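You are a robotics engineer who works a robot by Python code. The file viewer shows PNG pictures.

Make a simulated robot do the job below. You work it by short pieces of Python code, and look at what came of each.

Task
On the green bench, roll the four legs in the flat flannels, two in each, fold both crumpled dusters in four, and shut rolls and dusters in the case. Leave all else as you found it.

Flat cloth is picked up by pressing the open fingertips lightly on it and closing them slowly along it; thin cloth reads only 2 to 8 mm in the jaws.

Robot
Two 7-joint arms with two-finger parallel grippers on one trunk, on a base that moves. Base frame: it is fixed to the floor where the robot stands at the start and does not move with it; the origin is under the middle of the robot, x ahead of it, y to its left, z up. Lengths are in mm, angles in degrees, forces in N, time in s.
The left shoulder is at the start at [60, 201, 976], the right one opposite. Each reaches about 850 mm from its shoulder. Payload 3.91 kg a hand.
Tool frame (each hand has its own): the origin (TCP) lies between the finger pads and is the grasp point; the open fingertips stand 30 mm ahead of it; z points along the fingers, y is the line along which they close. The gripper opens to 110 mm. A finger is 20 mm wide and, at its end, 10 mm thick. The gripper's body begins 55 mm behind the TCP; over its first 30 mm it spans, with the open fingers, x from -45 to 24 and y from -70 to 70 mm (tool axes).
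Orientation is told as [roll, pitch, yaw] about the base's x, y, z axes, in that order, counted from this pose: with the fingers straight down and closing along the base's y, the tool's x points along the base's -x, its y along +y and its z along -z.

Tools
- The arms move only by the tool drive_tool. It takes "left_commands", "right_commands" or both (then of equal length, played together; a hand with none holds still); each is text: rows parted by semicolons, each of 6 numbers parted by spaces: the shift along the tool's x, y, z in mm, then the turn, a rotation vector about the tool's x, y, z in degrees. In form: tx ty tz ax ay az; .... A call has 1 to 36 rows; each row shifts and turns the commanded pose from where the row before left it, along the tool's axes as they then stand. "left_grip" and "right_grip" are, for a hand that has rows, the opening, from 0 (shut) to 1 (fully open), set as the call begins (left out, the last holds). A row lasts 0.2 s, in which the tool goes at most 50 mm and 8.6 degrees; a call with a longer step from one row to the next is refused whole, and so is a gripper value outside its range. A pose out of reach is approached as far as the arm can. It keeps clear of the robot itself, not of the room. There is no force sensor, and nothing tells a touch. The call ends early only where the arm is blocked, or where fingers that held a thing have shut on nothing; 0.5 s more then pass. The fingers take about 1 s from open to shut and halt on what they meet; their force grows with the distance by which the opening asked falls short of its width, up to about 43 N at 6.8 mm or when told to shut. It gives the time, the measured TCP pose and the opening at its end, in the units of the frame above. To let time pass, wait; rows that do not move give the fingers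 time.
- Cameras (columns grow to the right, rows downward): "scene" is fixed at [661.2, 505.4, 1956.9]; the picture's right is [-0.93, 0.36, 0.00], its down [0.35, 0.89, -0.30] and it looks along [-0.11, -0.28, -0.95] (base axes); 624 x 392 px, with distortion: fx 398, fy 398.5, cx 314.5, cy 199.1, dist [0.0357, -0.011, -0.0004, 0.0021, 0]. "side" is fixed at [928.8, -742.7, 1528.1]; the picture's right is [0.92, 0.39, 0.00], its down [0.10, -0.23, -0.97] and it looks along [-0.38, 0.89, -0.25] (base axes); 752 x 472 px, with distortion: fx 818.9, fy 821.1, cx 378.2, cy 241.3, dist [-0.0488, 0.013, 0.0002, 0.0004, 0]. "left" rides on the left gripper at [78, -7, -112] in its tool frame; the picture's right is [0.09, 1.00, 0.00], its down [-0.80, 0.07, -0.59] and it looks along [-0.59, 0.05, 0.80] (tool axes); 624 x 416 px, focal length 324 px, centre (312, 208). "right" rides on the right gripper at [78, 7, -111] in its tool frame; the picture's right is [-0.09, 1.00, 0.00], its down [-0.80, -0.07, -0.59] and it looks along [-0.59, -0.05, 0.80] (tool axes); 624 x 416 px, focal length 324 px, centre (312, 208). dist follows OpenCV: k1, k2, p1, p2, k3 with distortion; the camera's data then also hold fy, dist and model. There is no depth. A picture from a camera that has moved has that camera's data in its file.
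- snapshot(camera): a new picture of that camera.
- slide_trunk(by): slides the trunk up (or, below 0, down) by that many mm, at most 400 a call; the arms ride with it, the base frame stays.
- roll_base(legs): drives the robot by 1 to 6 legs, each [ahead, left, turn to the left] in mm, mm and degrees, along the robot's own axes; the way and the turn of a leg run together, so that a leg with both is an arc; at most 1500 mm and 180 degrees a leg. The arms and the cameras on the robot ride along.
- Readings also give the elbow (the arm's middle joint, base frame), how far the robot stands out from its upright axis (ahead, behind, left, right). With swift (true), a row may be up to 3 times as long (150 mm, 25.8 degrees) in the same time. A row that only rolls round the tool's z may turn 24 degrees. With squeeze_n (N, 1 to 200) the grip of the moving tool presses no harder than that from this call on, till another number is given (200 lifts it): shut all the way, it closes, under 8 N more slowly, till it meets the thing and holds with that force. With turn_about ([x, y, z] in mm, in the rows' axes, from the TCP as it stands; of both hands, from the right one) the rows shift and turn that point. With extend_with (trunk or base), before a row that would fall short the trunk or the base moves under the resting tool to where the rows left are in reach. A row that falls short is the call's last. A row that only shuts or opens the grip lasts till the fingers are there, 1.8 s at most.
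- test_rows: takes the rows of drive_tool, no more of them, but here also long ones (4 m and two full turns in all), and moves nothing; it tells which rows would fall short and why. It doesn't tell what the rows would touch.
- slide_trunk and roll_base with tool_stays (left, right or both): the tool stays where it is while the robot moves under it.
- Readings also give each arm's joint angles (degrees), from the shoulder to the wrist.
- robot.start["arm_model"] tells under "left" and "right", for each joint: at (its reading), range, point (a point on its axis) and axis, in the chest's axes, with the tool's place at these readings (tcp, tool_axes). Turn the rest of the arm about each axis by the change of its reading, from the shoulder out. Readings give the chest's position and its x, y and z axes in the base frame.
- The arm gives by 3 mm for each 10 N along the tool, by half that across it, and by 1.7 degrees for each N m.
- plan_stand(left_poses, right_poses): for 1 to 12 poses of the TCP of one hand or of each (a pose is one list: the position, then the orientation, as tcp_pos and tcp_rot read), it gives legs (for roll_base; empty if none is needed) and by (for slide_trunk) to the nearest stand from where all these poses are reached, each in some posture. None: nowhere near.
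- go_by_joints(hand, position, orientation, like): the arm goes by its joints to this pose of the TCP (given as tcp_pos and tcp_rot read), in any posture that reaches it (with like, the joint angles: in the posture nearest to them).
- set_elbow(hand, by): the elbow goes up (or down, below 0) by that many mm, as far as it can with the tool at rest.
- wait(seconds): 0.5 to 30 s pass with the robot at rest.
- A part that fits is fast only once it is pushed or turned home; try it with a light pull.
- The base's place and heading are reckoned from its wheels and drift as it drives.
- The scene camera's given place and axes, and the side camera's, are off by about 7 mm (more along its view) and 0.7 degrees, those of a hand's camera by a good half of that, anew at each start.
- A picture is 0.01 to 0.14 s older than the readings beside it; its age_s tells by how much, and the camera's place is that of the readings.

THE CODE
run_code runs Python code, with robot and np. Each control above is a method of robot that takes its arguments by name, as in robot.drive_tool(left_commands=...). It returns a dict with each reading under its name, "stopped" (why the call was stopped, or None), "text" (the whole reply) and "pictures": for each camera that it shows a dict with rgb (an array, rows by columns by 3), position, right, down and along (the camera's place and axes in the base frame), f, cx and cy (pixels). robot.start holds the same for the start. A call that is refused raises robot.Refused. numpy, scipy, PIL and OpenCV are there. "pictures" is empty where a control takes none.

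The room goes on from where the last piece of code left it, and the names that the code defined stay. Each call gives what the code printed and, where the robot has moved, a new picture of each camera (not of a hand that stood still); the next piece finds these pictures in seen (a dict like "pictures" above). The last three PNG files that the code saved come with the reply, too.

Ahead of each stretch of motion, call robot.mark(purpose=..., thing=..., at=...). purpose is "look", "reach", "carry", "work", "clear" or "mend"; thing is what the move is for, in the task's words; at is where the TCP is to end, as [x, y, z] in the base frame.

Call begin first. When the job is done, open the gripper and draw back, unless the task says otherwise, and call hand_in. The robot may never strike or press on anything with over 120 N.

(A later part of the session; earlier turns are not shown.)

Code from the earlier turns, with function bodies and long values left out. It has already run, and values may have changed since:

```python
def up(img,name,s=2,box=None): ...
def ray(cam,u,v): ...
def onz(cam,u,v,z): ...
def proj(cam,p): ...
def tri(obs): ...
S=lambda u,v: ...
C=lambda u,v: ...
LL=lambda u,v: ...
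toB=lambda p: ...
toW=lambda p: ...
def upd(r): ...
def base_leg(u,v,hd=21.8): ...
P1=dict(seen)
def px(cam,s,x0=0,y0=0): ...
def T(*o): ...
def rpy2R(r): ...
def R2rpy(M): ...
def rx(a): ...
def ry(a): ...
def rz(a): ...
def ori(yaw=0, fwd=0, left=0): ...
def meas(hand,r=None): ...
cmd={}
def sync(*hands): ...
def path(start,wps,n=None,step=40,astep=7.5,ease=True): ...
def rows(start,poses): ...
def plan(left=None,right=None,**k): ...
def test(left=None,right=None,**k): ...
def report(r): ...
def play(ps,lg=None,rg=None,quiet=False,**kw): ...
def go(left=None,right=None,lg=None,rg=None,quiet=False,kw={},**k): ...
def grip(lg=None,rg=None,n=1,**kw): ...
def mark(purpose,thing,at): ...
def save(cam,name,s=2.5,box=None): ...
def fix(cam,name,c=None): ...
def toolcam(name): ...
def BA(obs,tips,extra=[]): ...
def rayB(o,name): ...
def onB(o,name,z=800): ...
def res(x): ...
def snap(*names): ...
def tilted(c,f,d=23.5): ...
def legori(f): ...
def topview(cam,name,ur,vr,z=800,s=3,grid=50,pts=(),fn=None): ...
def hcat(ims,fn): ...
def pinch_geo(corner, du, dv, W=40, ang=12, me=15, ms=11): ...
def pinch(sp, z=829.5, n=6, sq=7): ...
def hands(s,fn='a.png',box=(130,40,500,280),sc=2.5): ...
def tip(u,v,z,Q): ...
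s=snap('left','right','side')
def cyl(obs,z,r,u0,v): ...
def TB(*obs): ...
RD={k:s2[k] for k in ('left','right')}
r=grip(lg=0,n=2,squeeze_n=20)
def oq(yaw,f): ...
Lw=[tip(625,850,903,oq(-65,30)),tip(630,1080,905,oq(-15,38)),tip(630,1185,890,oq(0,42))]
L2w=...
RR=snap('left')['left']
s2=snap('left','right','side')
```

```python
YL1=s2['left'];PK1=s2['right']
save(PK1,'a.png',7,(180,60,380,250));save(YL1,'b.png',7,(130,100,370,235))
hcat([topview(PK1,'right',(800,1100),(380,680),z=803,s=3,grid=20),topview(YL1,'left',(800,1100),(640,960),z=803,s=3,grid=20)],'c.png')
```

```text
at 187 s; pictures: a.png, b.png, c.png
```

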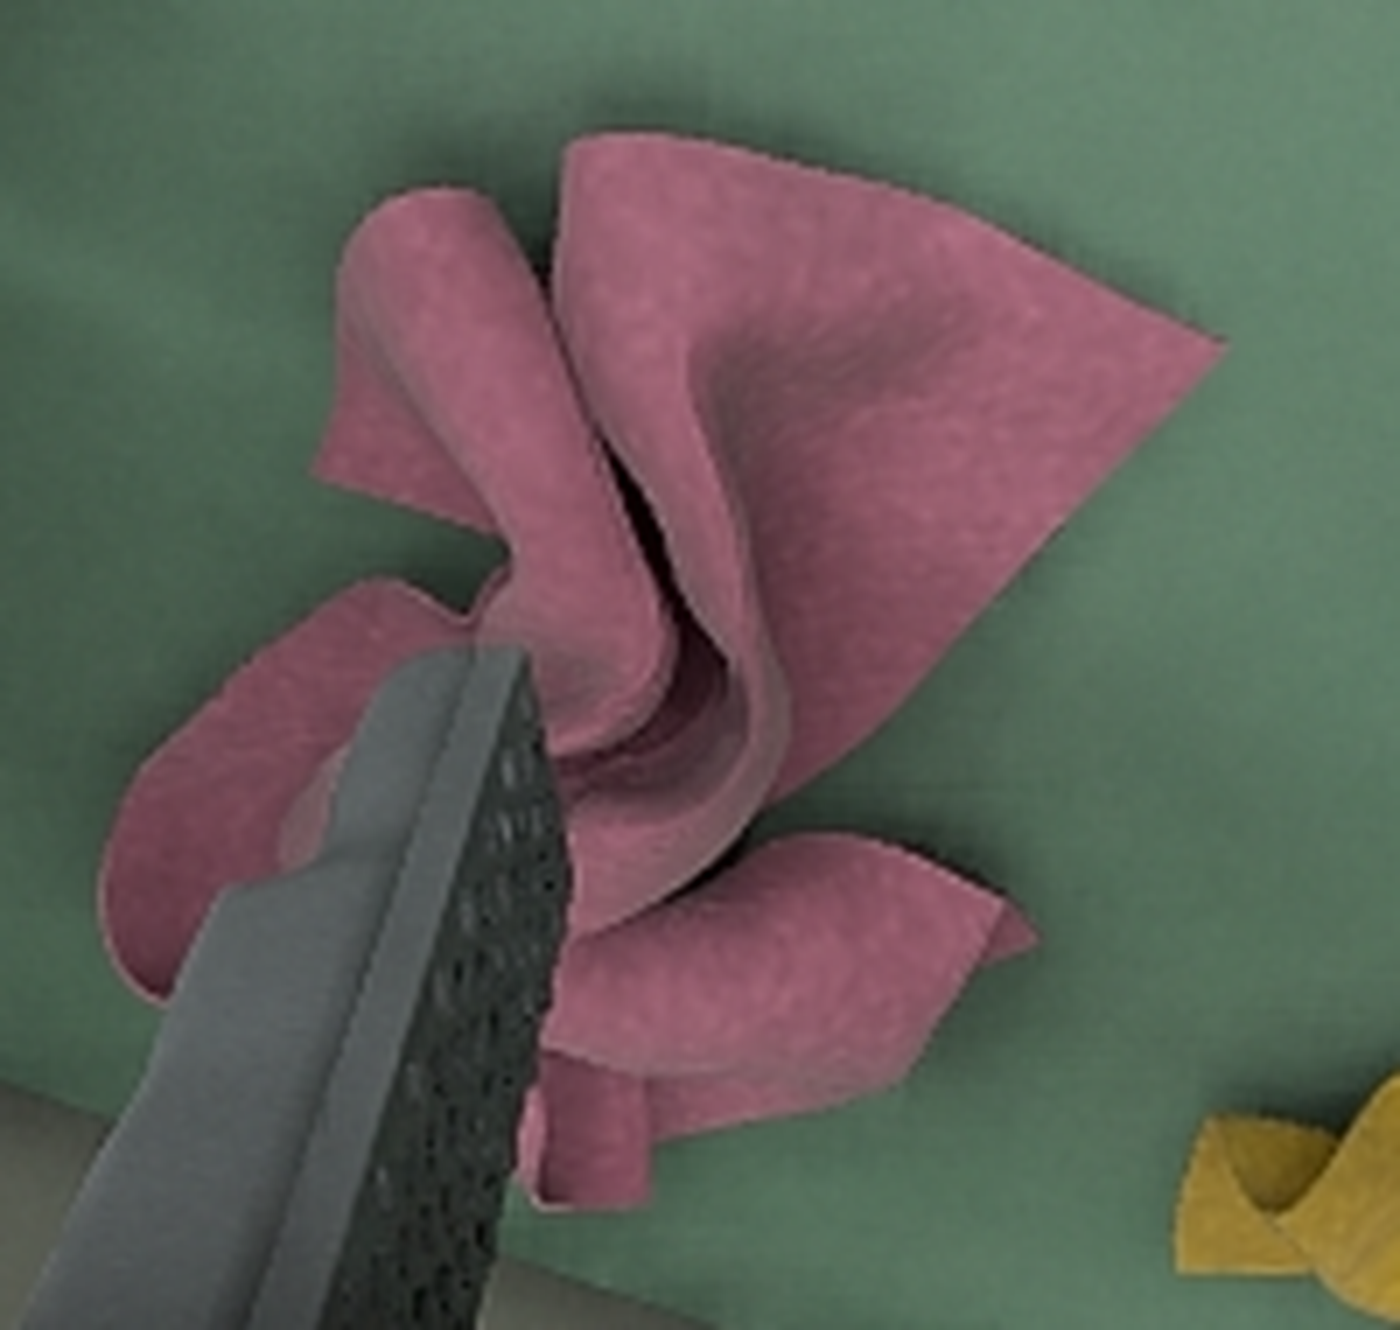

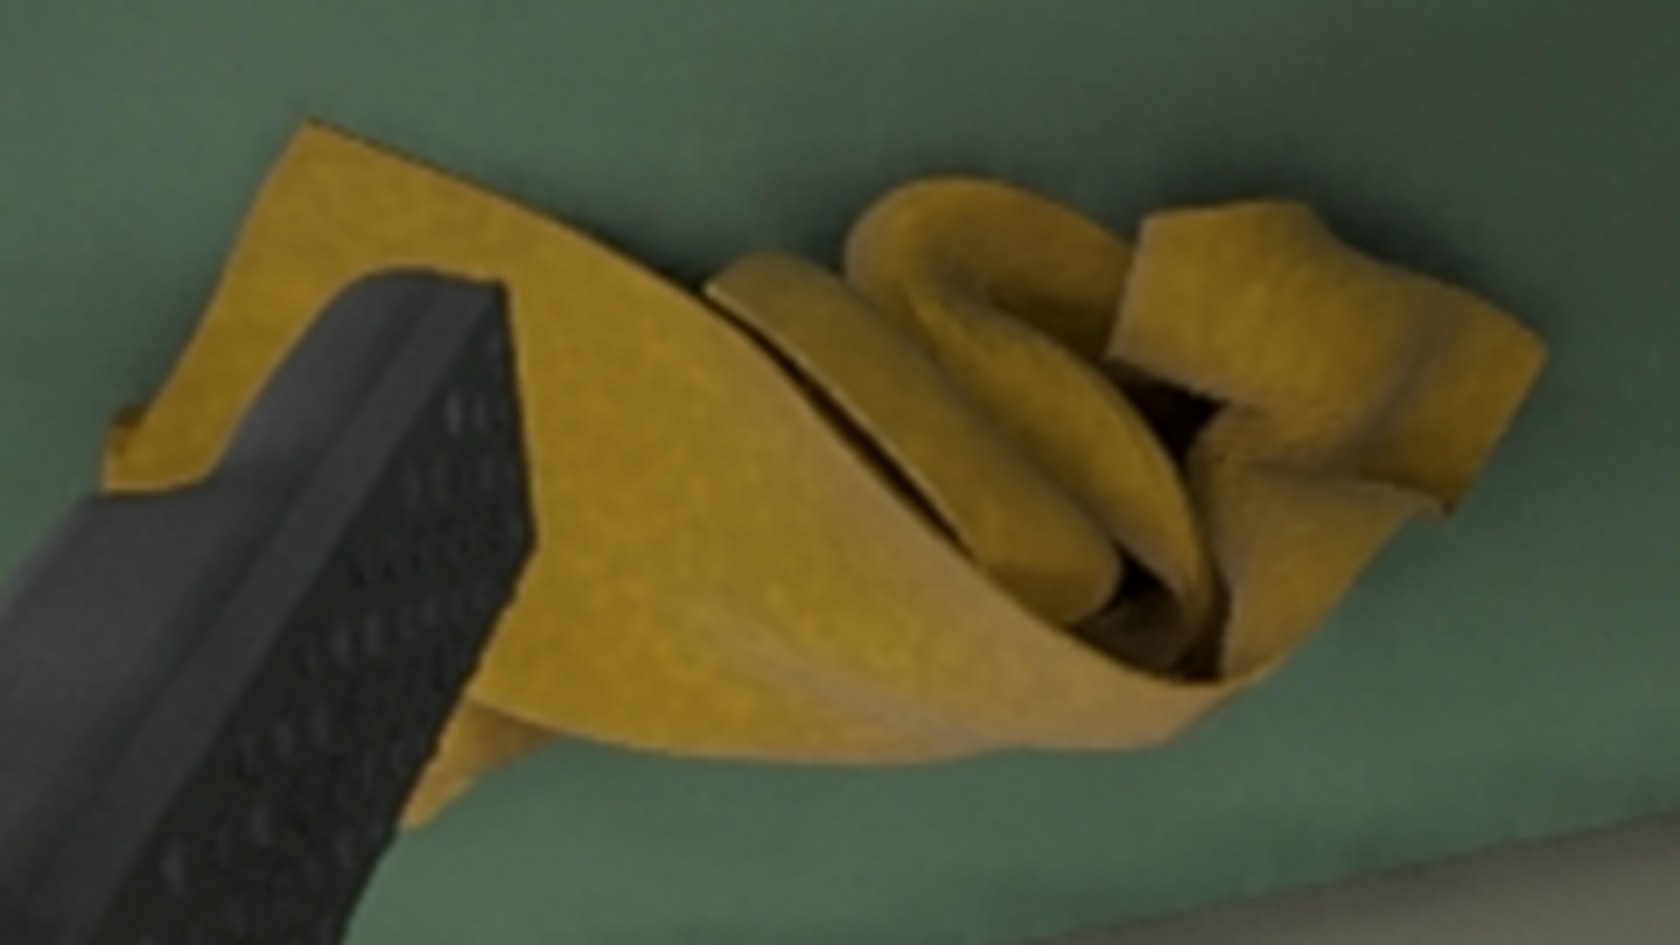

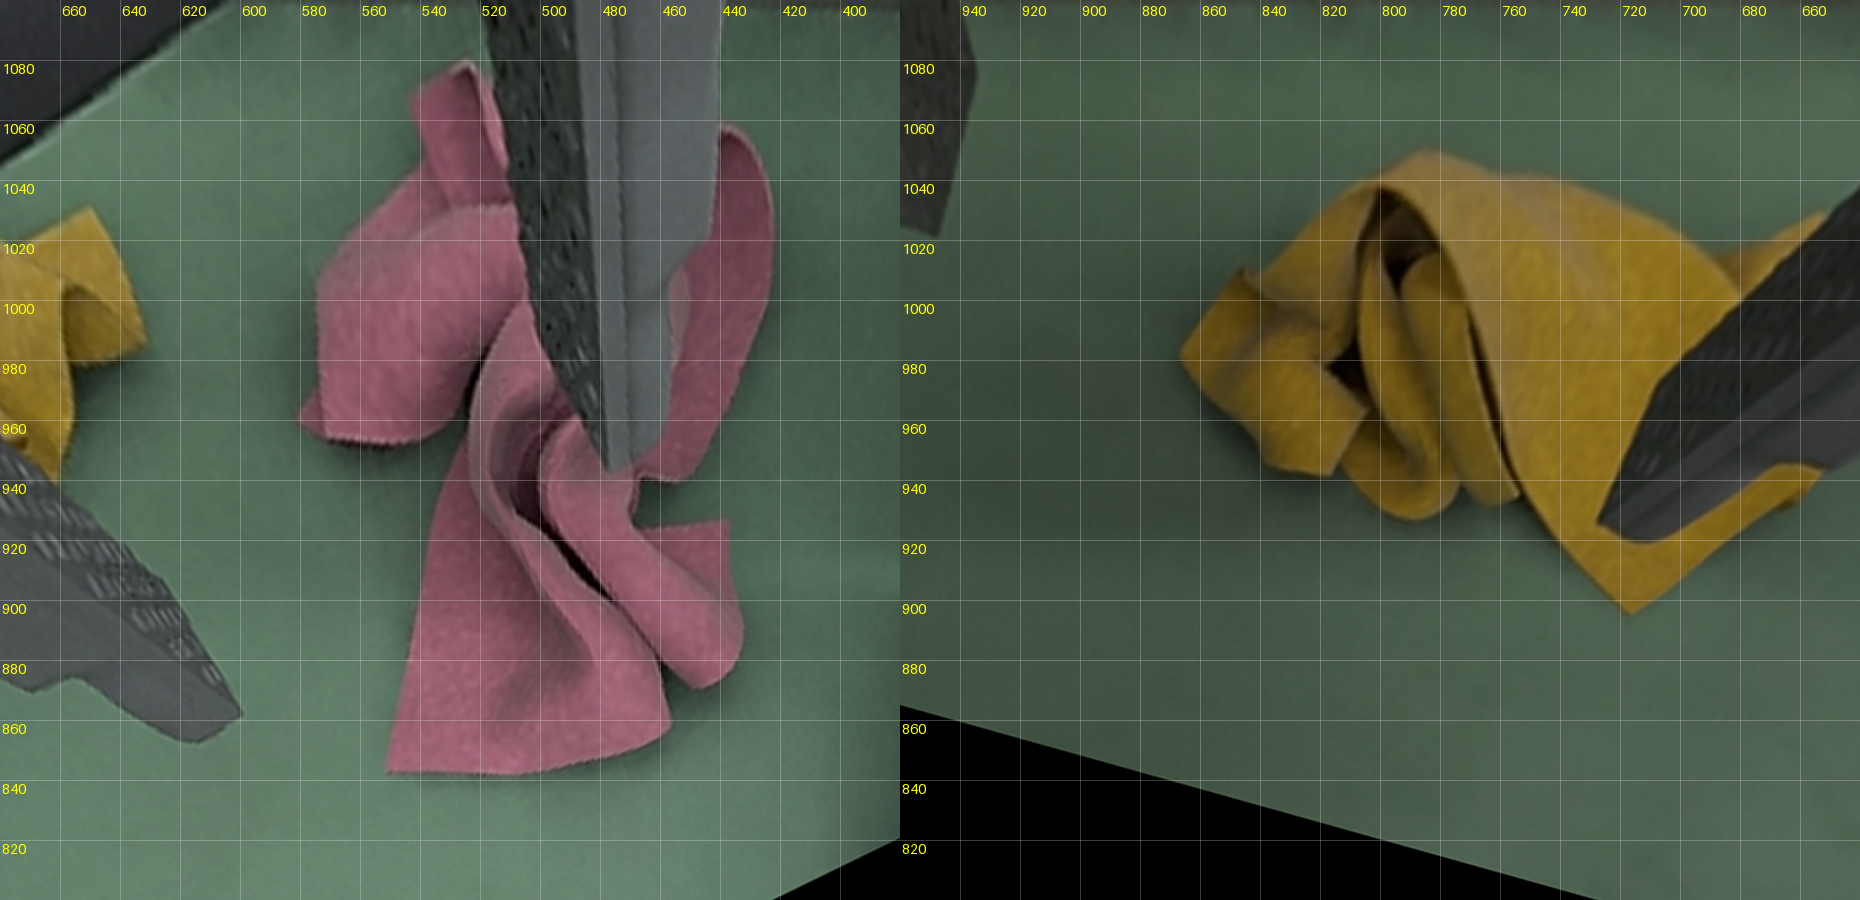

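```python
Y=px(YL1,7,130,100);sd2=s2['side'];SS=px(sd2,6,330,225)
save(RD['left'],'a.png',6,(460,90,624,330));save(s['right'],'b.png',10,(120,140,290,225))
print('Y1',TB(('left',Y(310,120)),('left',(RD['left'],481,234))),TB(('left',Y(310,120)),('side',SS(1153,764))))
print('apex',TB(('left',Y(1200,683)),('side',SS(1303,500))))
save(P1['left'],'c.png',10,(0,210,80,290))
```

```text
Y1 (array([894.9, 716.9, 802.6]), [0.4, 0.4]) (array([897.2, 714.6, 798. ]), [0.4, 0.4])
apex (array([968.2, 814.8, 868.4]), [1.1, 1.1])
at 187 s; pictures: a.png, b.png, c.png
```

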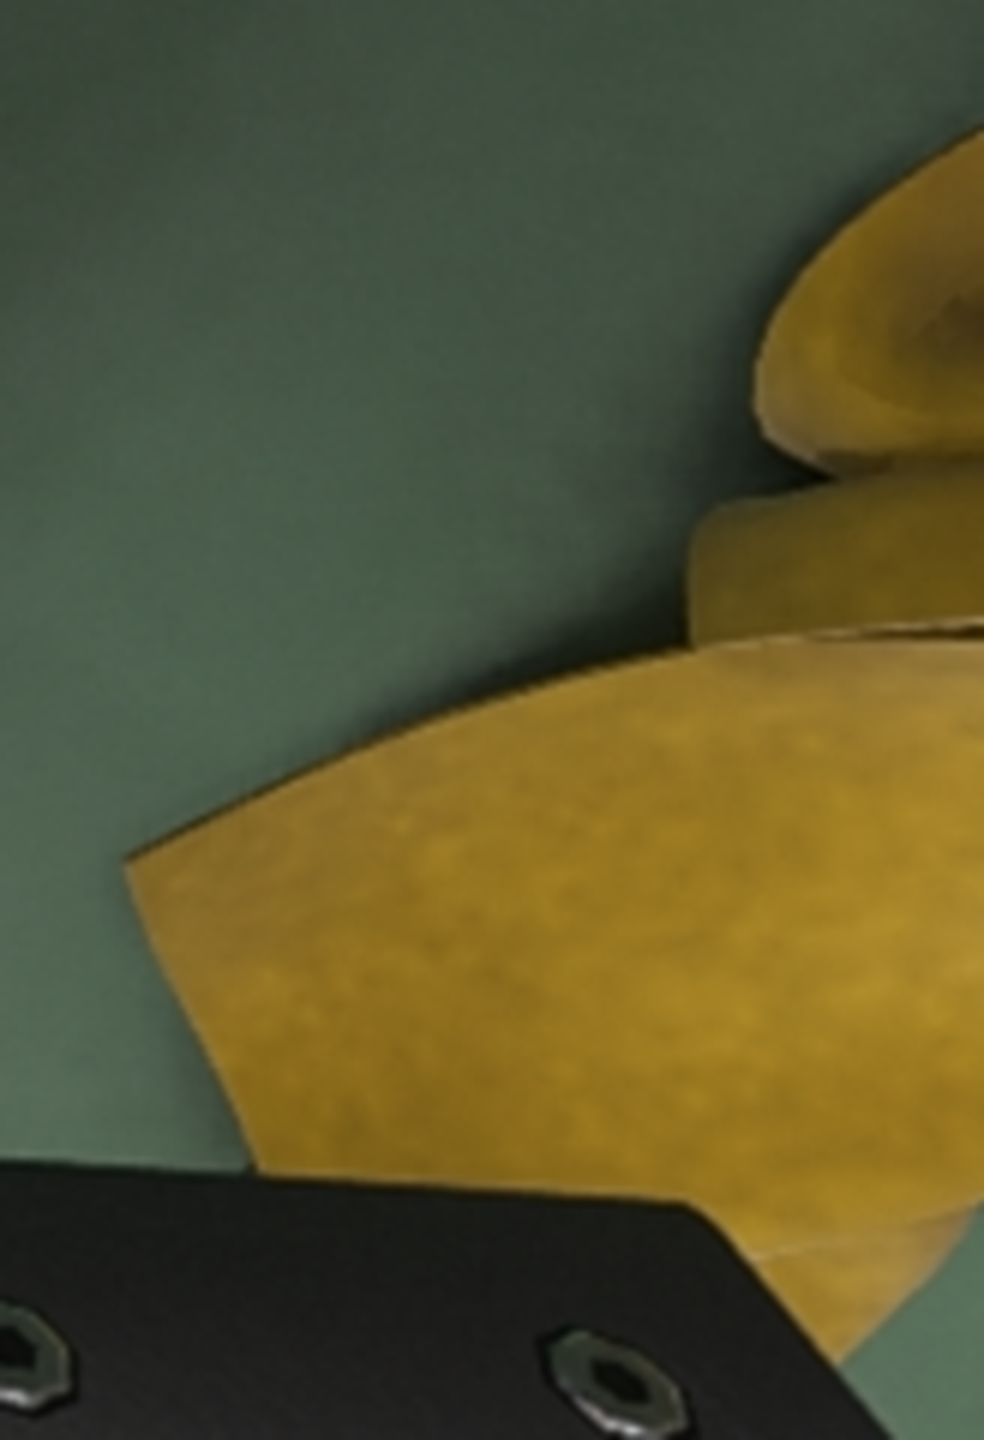

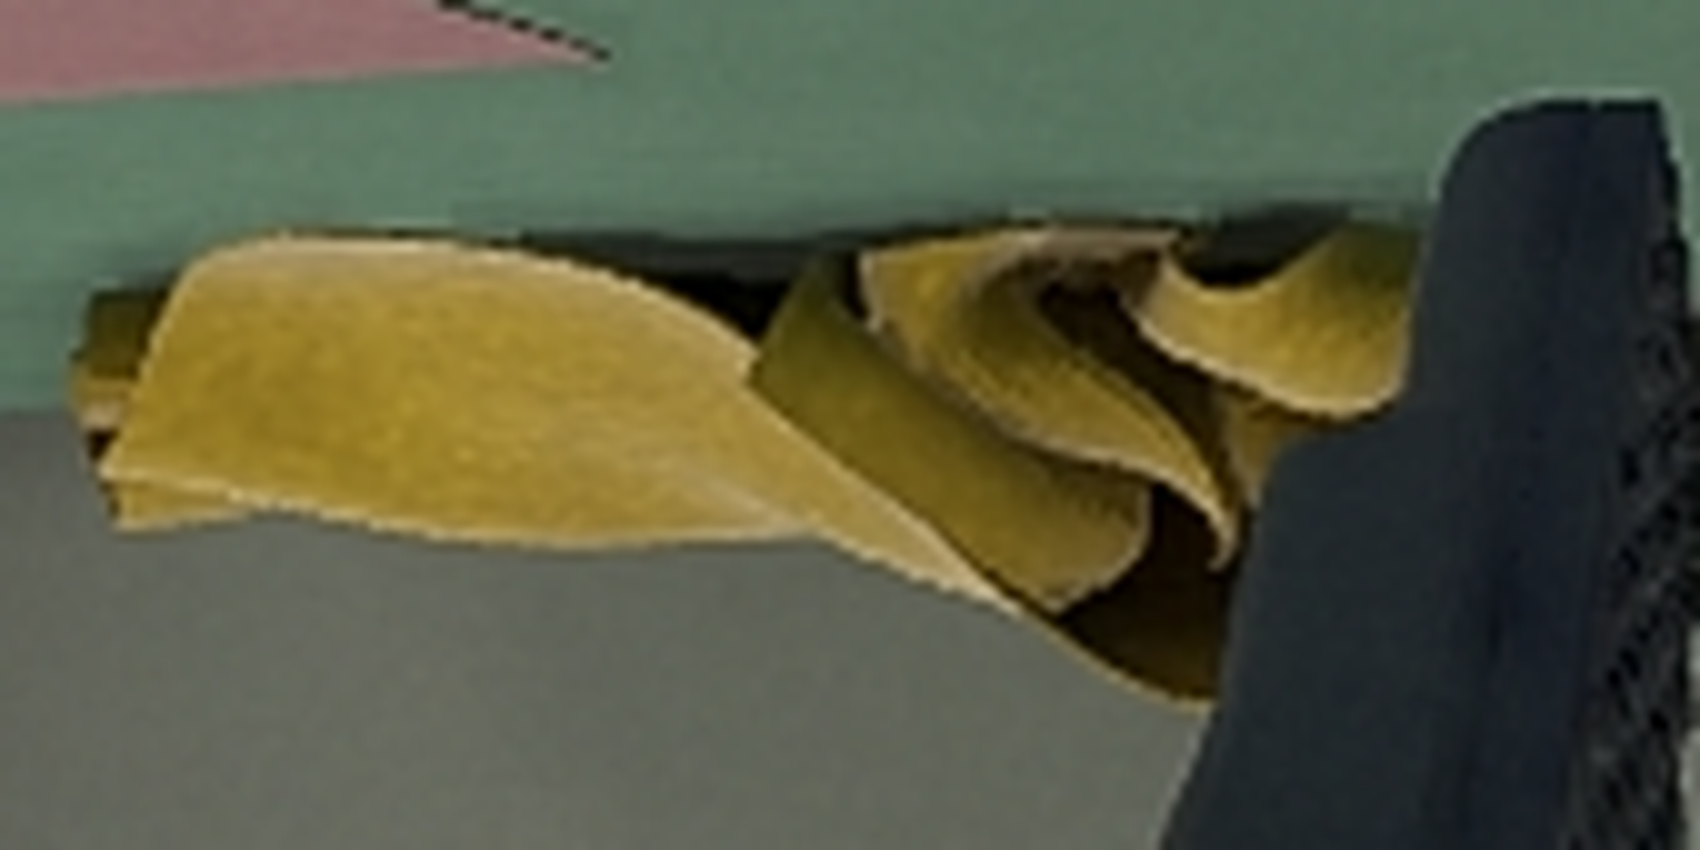

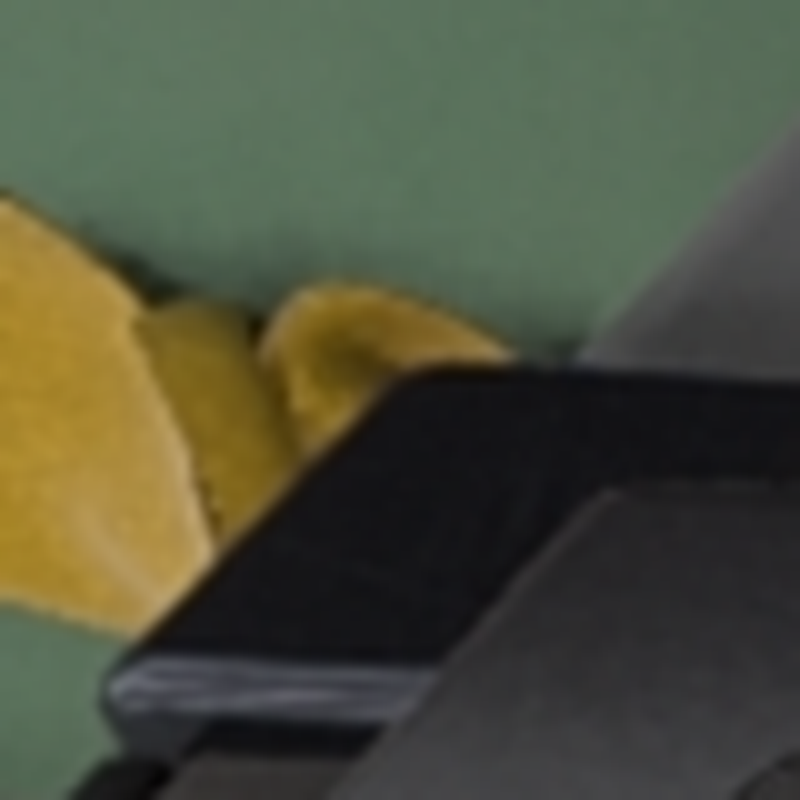

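```python
def oy(yaw,tilt=0,side=0): return rz(yaw)@ori(0,tilt,side)
Lw=[([915,890,915],oy(-45,12)@np.eye(3))];Lw=[([920,885,915],ori(-50,16))]
Rw=[([850,620,950],oy(38,16)),tip(895,715,850,oy(41,20))]
print(test(left=Lw,right=Rw))
mark('reach','yellow duster corners',Rw[-1][0])
go(left=Lw,right=Rw,lg=60,rg=26)
s2=snap('left','right','side');save(s2['left'],'a.png',4,(100,0,560,280));save(s2['right'],'b.png',4,(100,0,560,280))
```

```text
every row is in reach
t=189.8 stopped=None
 left p=[920.2 884.6 916.3] err=[ 0.2 -0.4  1.3] aerr=0.4 grip=60.5 q=[-13  66 -18  29  -6  72 -44] elb=[ 551  917 1128]
 right p=[887.  707.3 877.5] err=[-0.3 -1.  -0.7] aerr=0.3 grip=25.9 q=[-13  66   7  42 -19  61 -22] elb=[ 547  547 1130]
at 190 s; pictures: scene, right, left, side, a.png, b.png
```

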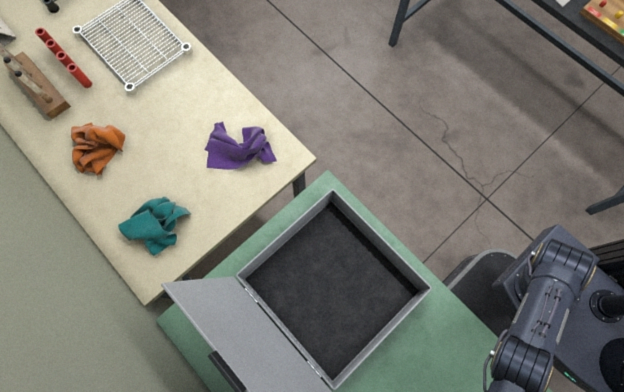

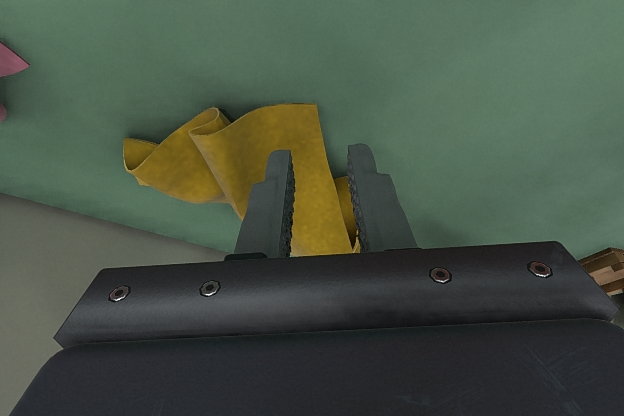

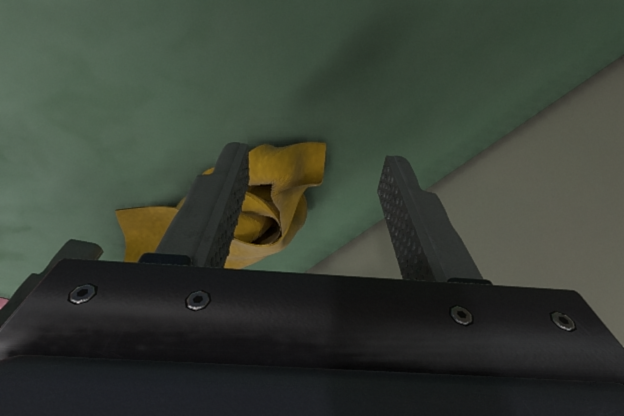

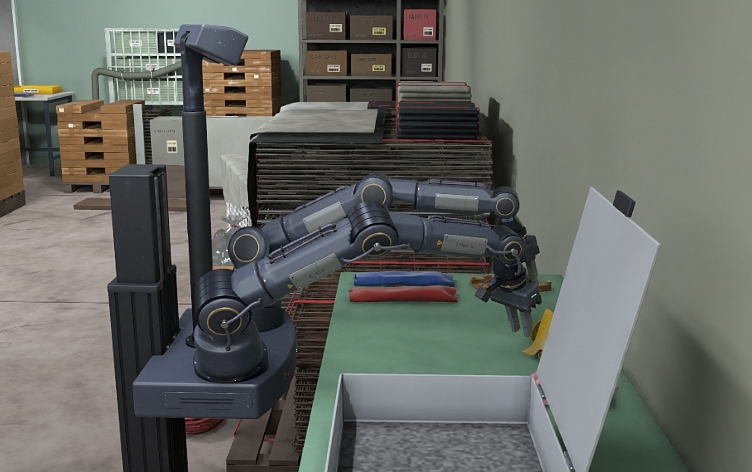

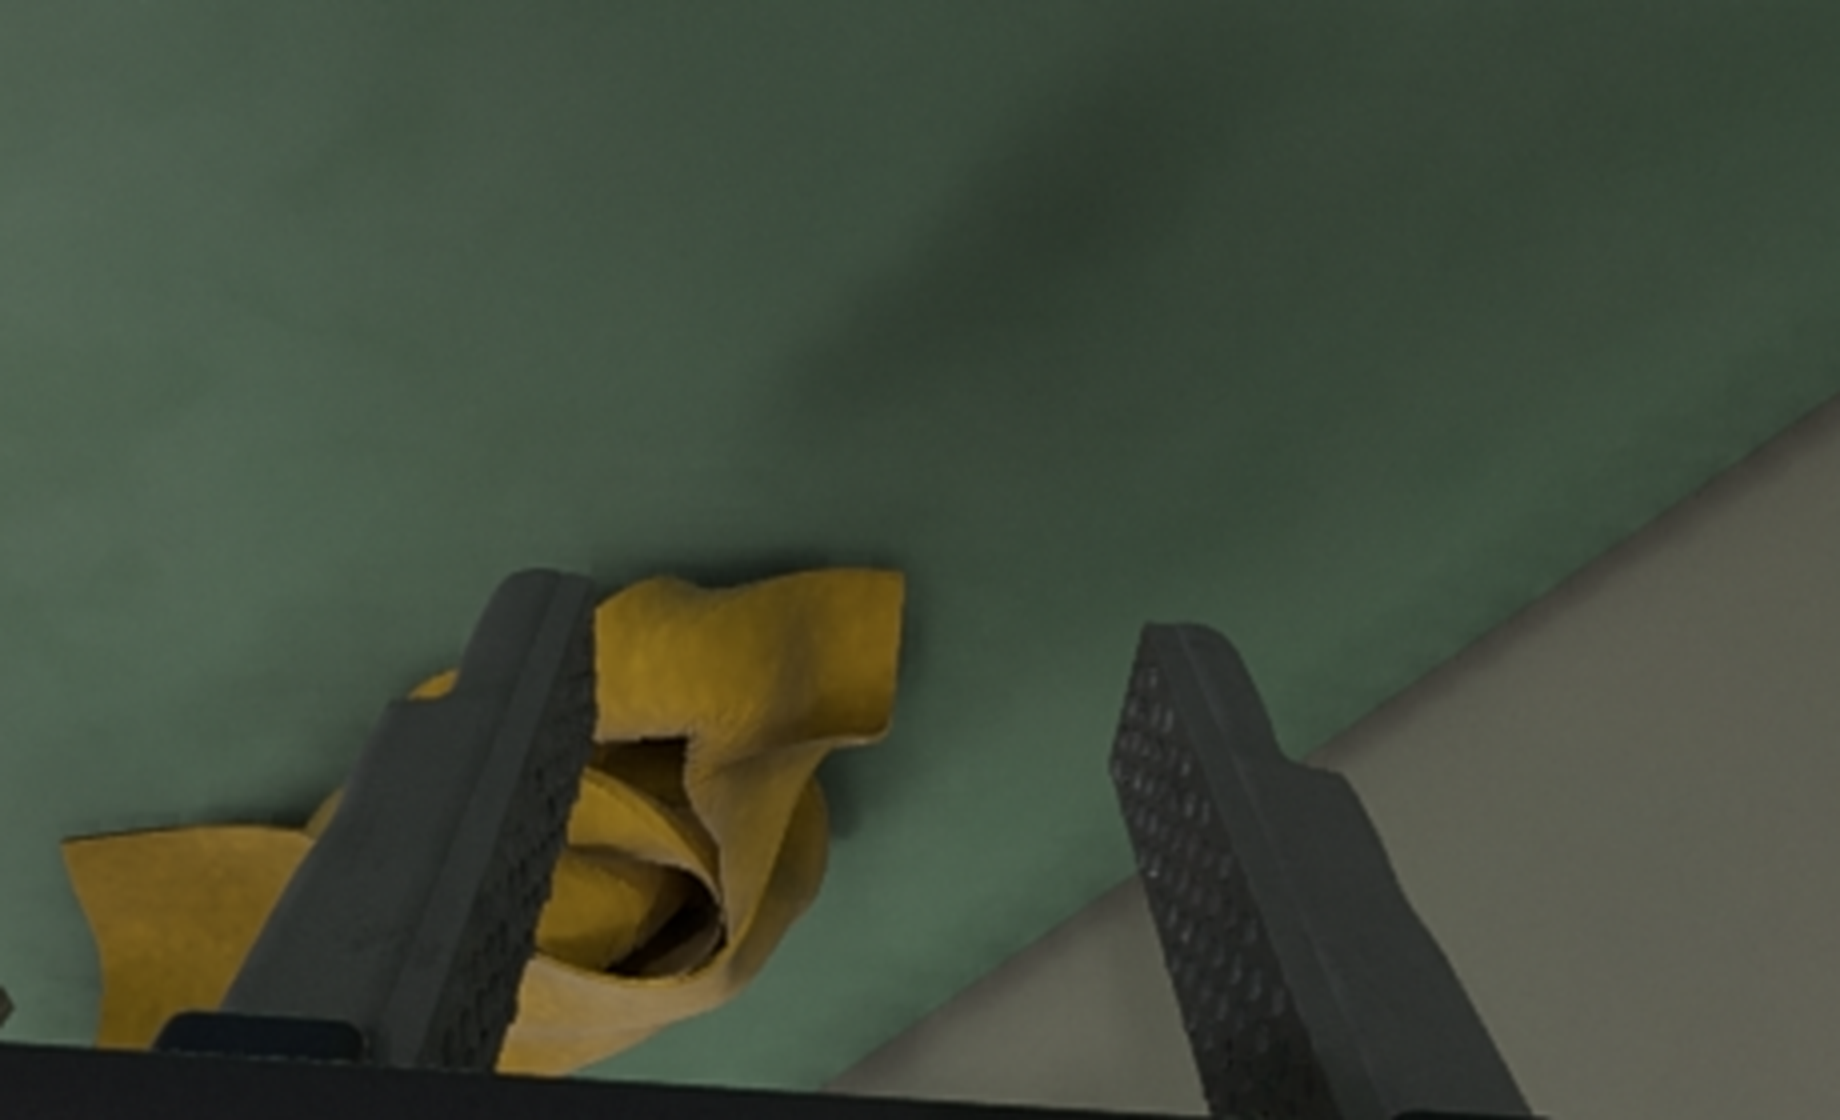

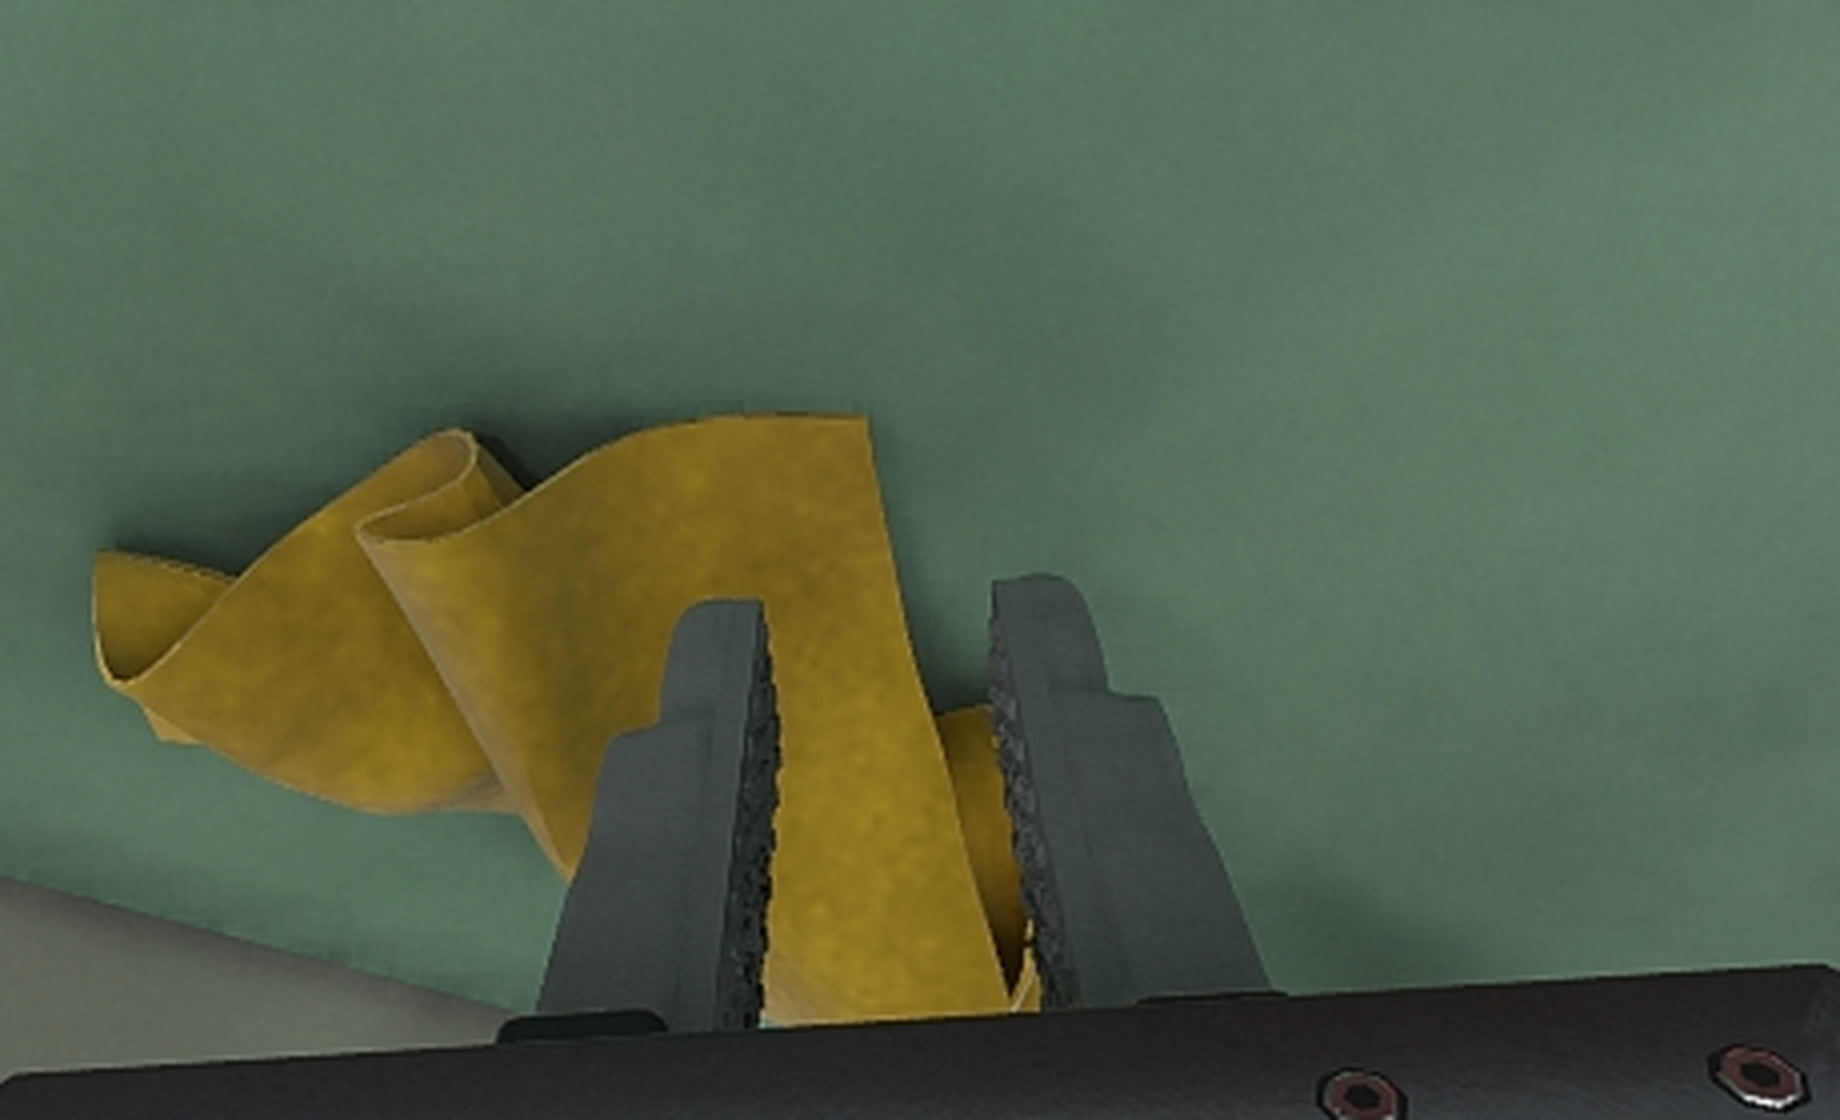

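```python
A=px(s2['left'],4,100,0);B=px(s2['right'],4,100,0);YL2=s2['left'];YR2=s2['right']
print('Y2',TB(('left',A(903,573)),('left',Y(1547,350))))
print('valley',TB(('left',A(886,737)),('left',Y(1452,515))))
print('bump',TB(('left',A(830,745)),('left',Y(1385,482))))
print('near edge',TB(('left',A(665,576)),('left',Y(1295,203))))
print('Y1',TB(('left',A(62,840)),('left',Y(310,120)),('right',B(866,417))))
print('apex',TB(('left',A(690,975)),('left',Y(1200,683))))
print('Y4',TB(('right',B(160,740)),('right',px(PK1,7,180,60)(1176,1272))))
hcat([topview(YL2,'left',(920,1040),(790,910),z=803,s=7,grid=10),topview(YR2,'right',(860,980),(660,780),z=802.5,s=7,grid=10)],'c.png');save(YL2,'a.png',12,(235,125,345,225))
```

```text
Y2 (array([985.2, 866.9, 799.5]), [0.0, 0.0])
valley (array([992.6, 848.1, 823.4]), [1.0, 1.0])
bump (array([985.7, 839.7, 821.7]), [1.7, 1.7])
near edge (array([951.8, 836.3, 795.1]), [0.4, 0.4])
Y1 (array([897. , 715.9, 800.2]), [0.2, 0.5, 0.3])
apex (array([965.7, 815.1, 869.8]), [0.4, 0.4])
Y4 (array([1036.3,  652.7,  798.1]), [0.1, 0.1])
at 190 s; pictures: c.png, a.png
```

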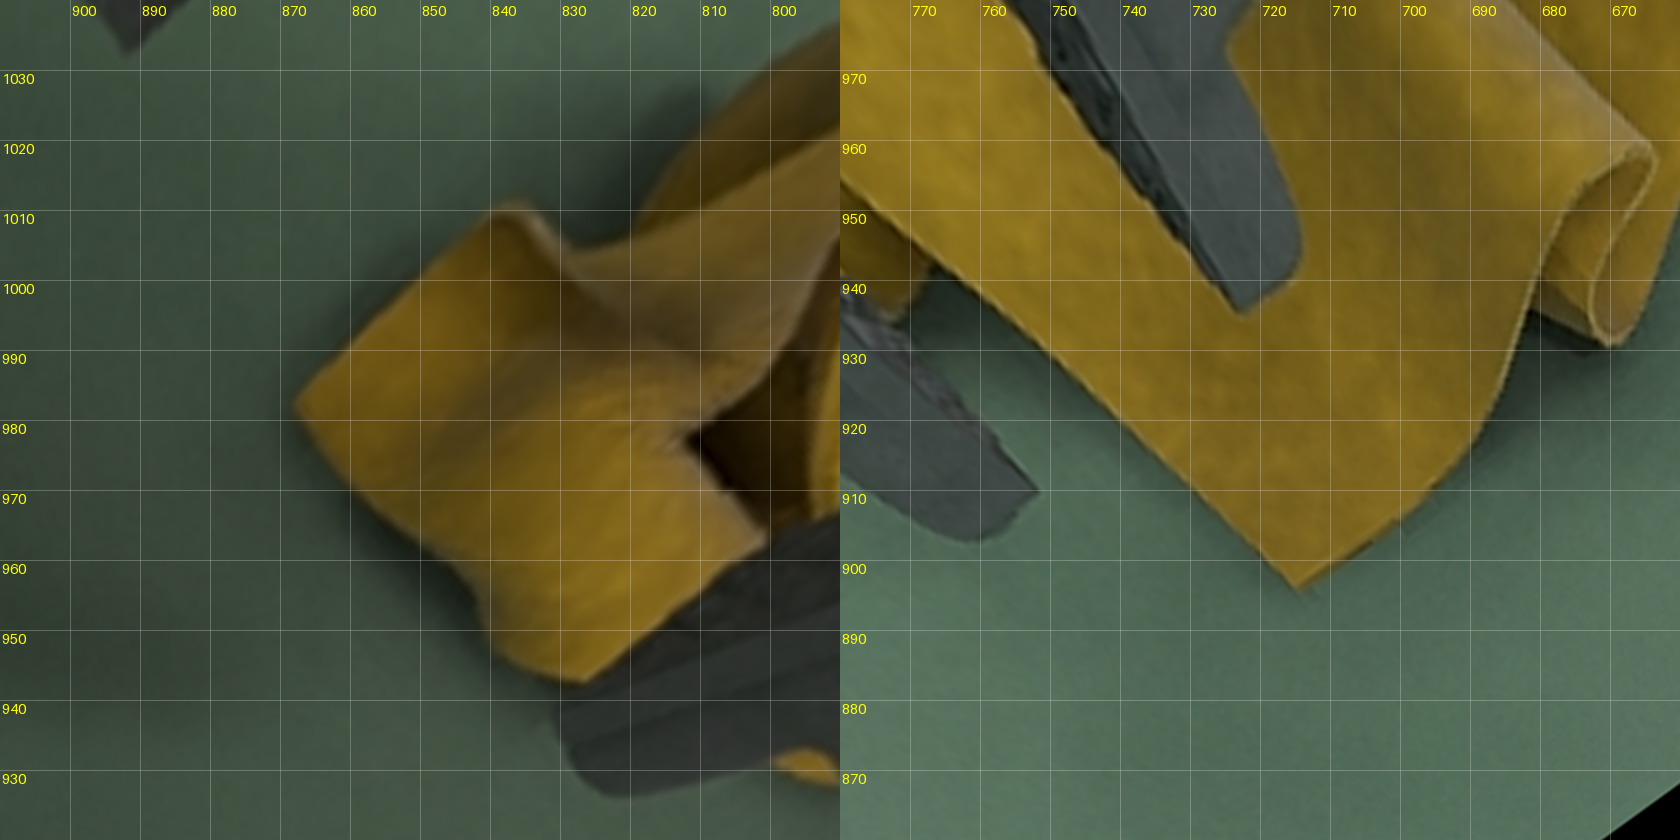

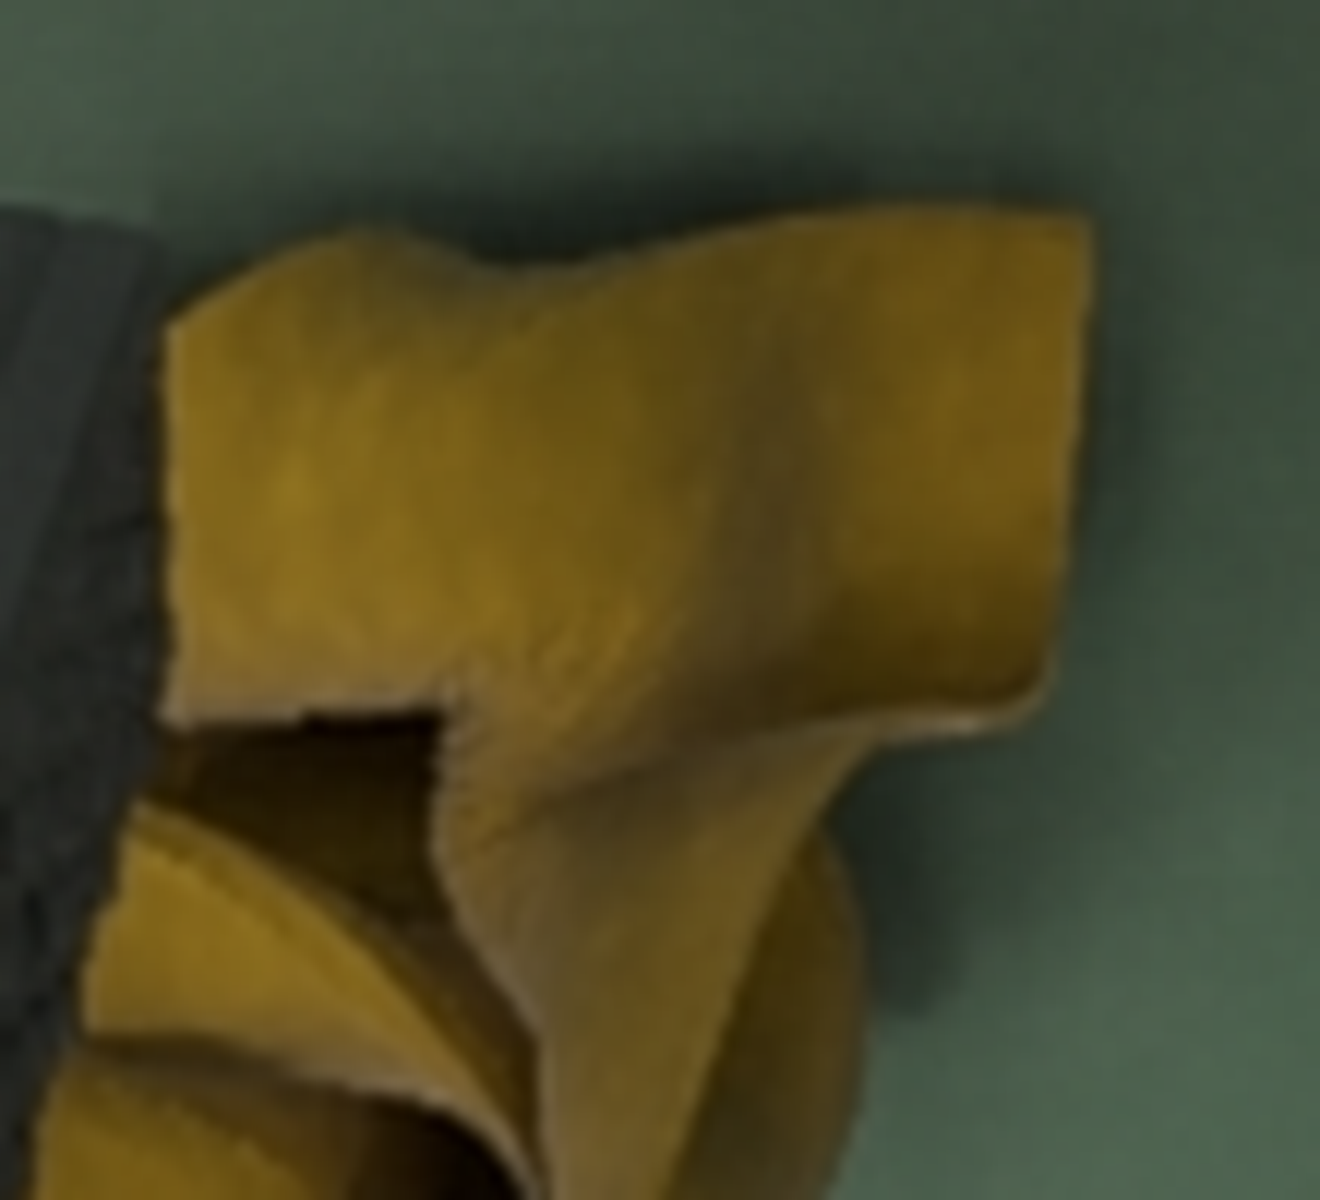

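```python
def edge(u,v,z,Q): return (np.array([u,v,z])-30*Q[:,2]-10*Q[:,0],Q)
Ql=oy(-46,35);Qr=oy(43,20)
Lw=[edge(968,857,835,Ql),edge(979.5,846,812,Ql),edge(979.5,846,799.8,Ql)];Rw=[edge(914,707,830,Qr),edge(918,710.7,812,Qr),edge(918,710.7,800.8,Qr)]
tt=test(left=Lw,right=Rw,step=20);print(tt);assert tt.startswith('every')
mark('reach','yellow duster corners',Rw[-1][0])
go(left=Lw[:1],right=Rw[:1],lg=25,step=25,quiet=True)
go(left=Lw[1:],right=Rw[1:],step=14)
s3=snap('left','right');hands(s3,'a.png',box=(200,70,440,230),sc=4)
```

```text
every row is in reach
t=192.4 stopped=None
 left p=[973.5 852.5 833.6] err=[0.3 0.  3.5] aerr=0.2 grip=25.3 q=[ -1  78  -2  20   9  58 -52] elb=[ 580  955 1045]
 right p=[916.7 709.6 833.9] err=[-0.7 -0.5  1.5] aerr=0.4 grip=25.9 q=[-11  76   8  28 -18  64 -28] elb=[ 569  564 1072]
at 192 s; pictures: scene, right, left, side, a.png
```

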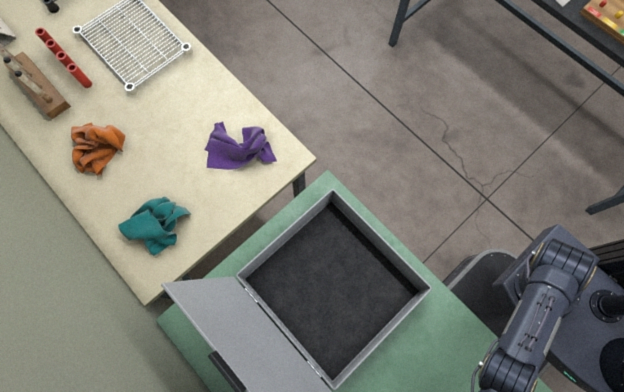

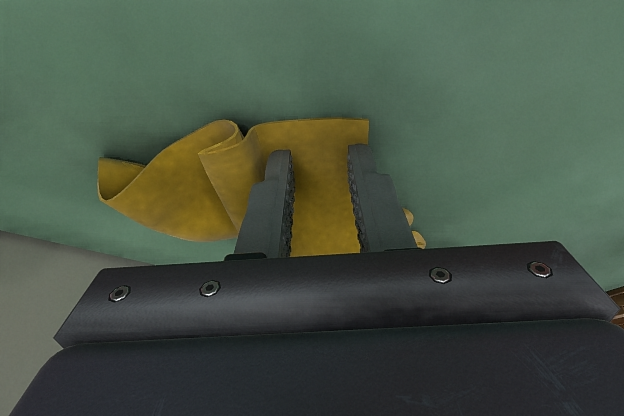

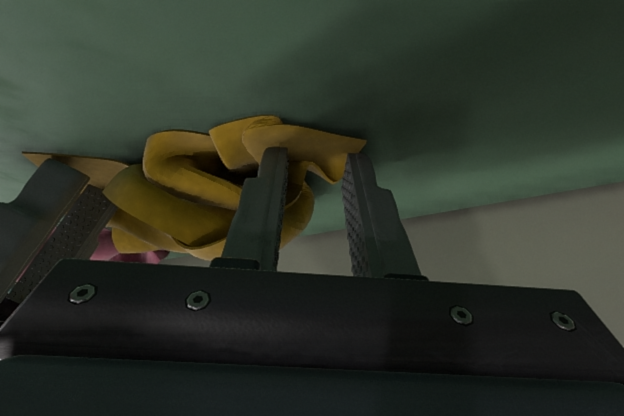

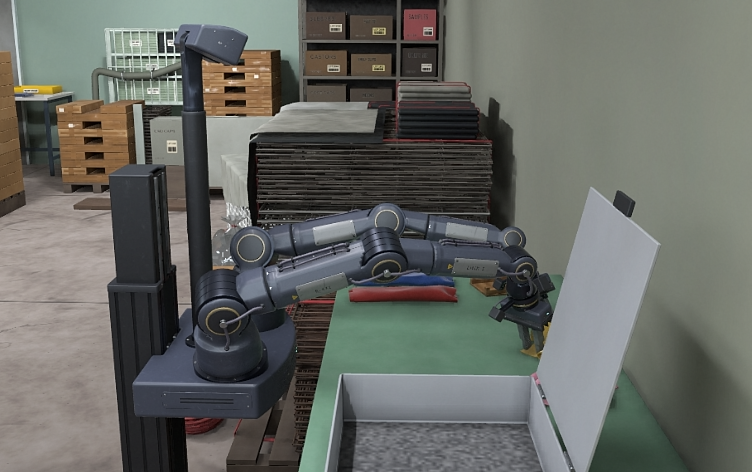

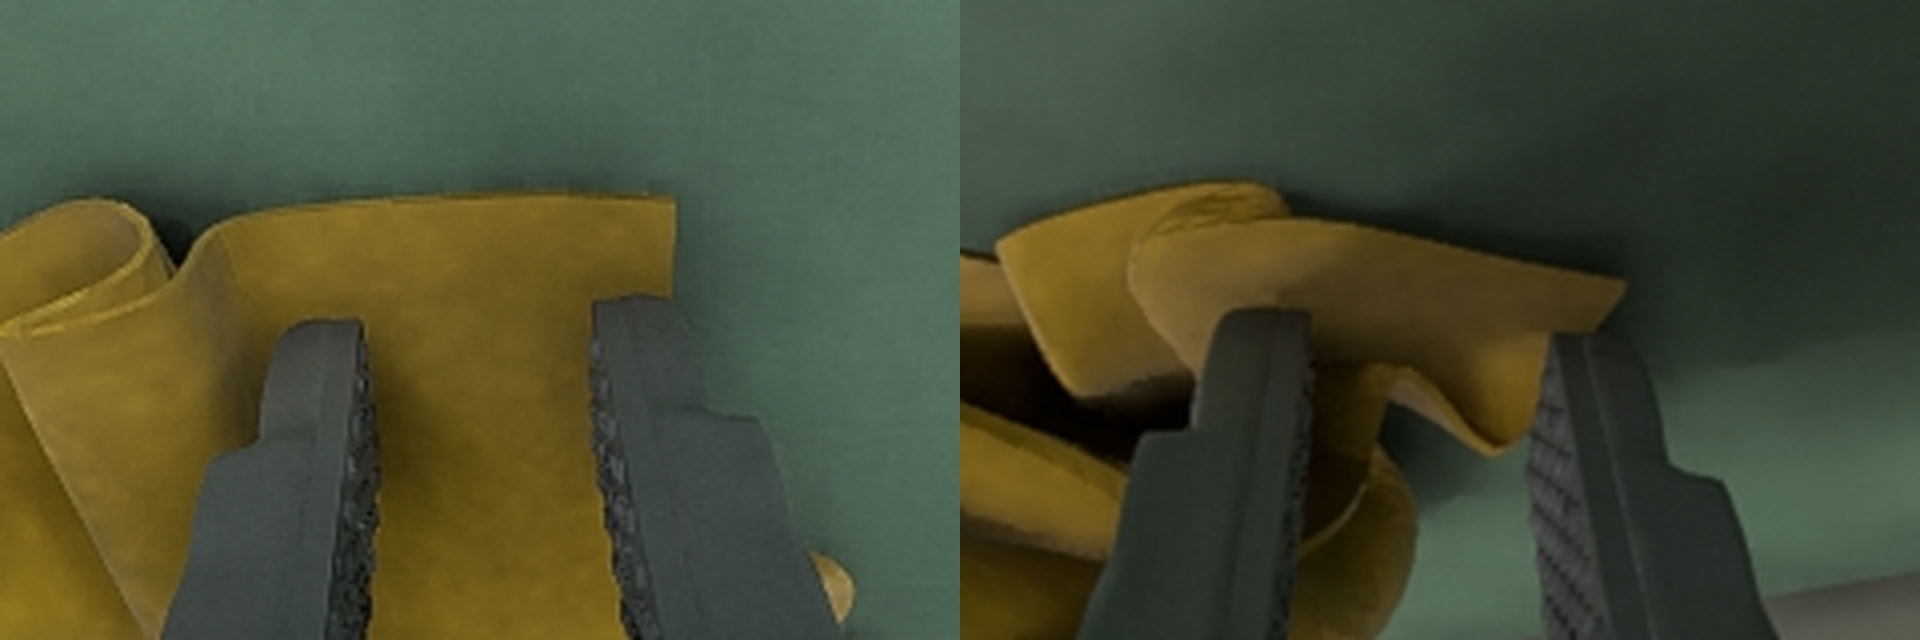

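```python
mark('work','yellow duster corners',cmd['right'][0])
ps={'left':[(cmd['left'][0]+[0,0,.8],Ql)]*3,'right':[(cmd['right'][0]+np.array([.68,-.73,0])*k*1.5,Qr) for k in range(3)]}
r=play(ps,lg=0,rg=0,squeeze_n=15)
s3=snap('left','right');hands(s3,'a.png',box=(200,70,440,230),sc=4)
```

```text
t=198.2 stopped=None
 left p=[973.2 852.6 833.4] err=[-0.   0.1  2.5] aerr=0.4 grip=0.0 q=[ -1  77  -2  21   9  57 -53] elb=[ 580  956 1047]
 right p=[918.9 707.6 833.8] err=[-0.5 -0.4  1.4] aerr=0.3 grip=0.0 q=[-11  77   8  27 -18  64 -28] elb=[ 569  564 1070]
at 198 s; pictures: scene, right, left, side, a.png
```

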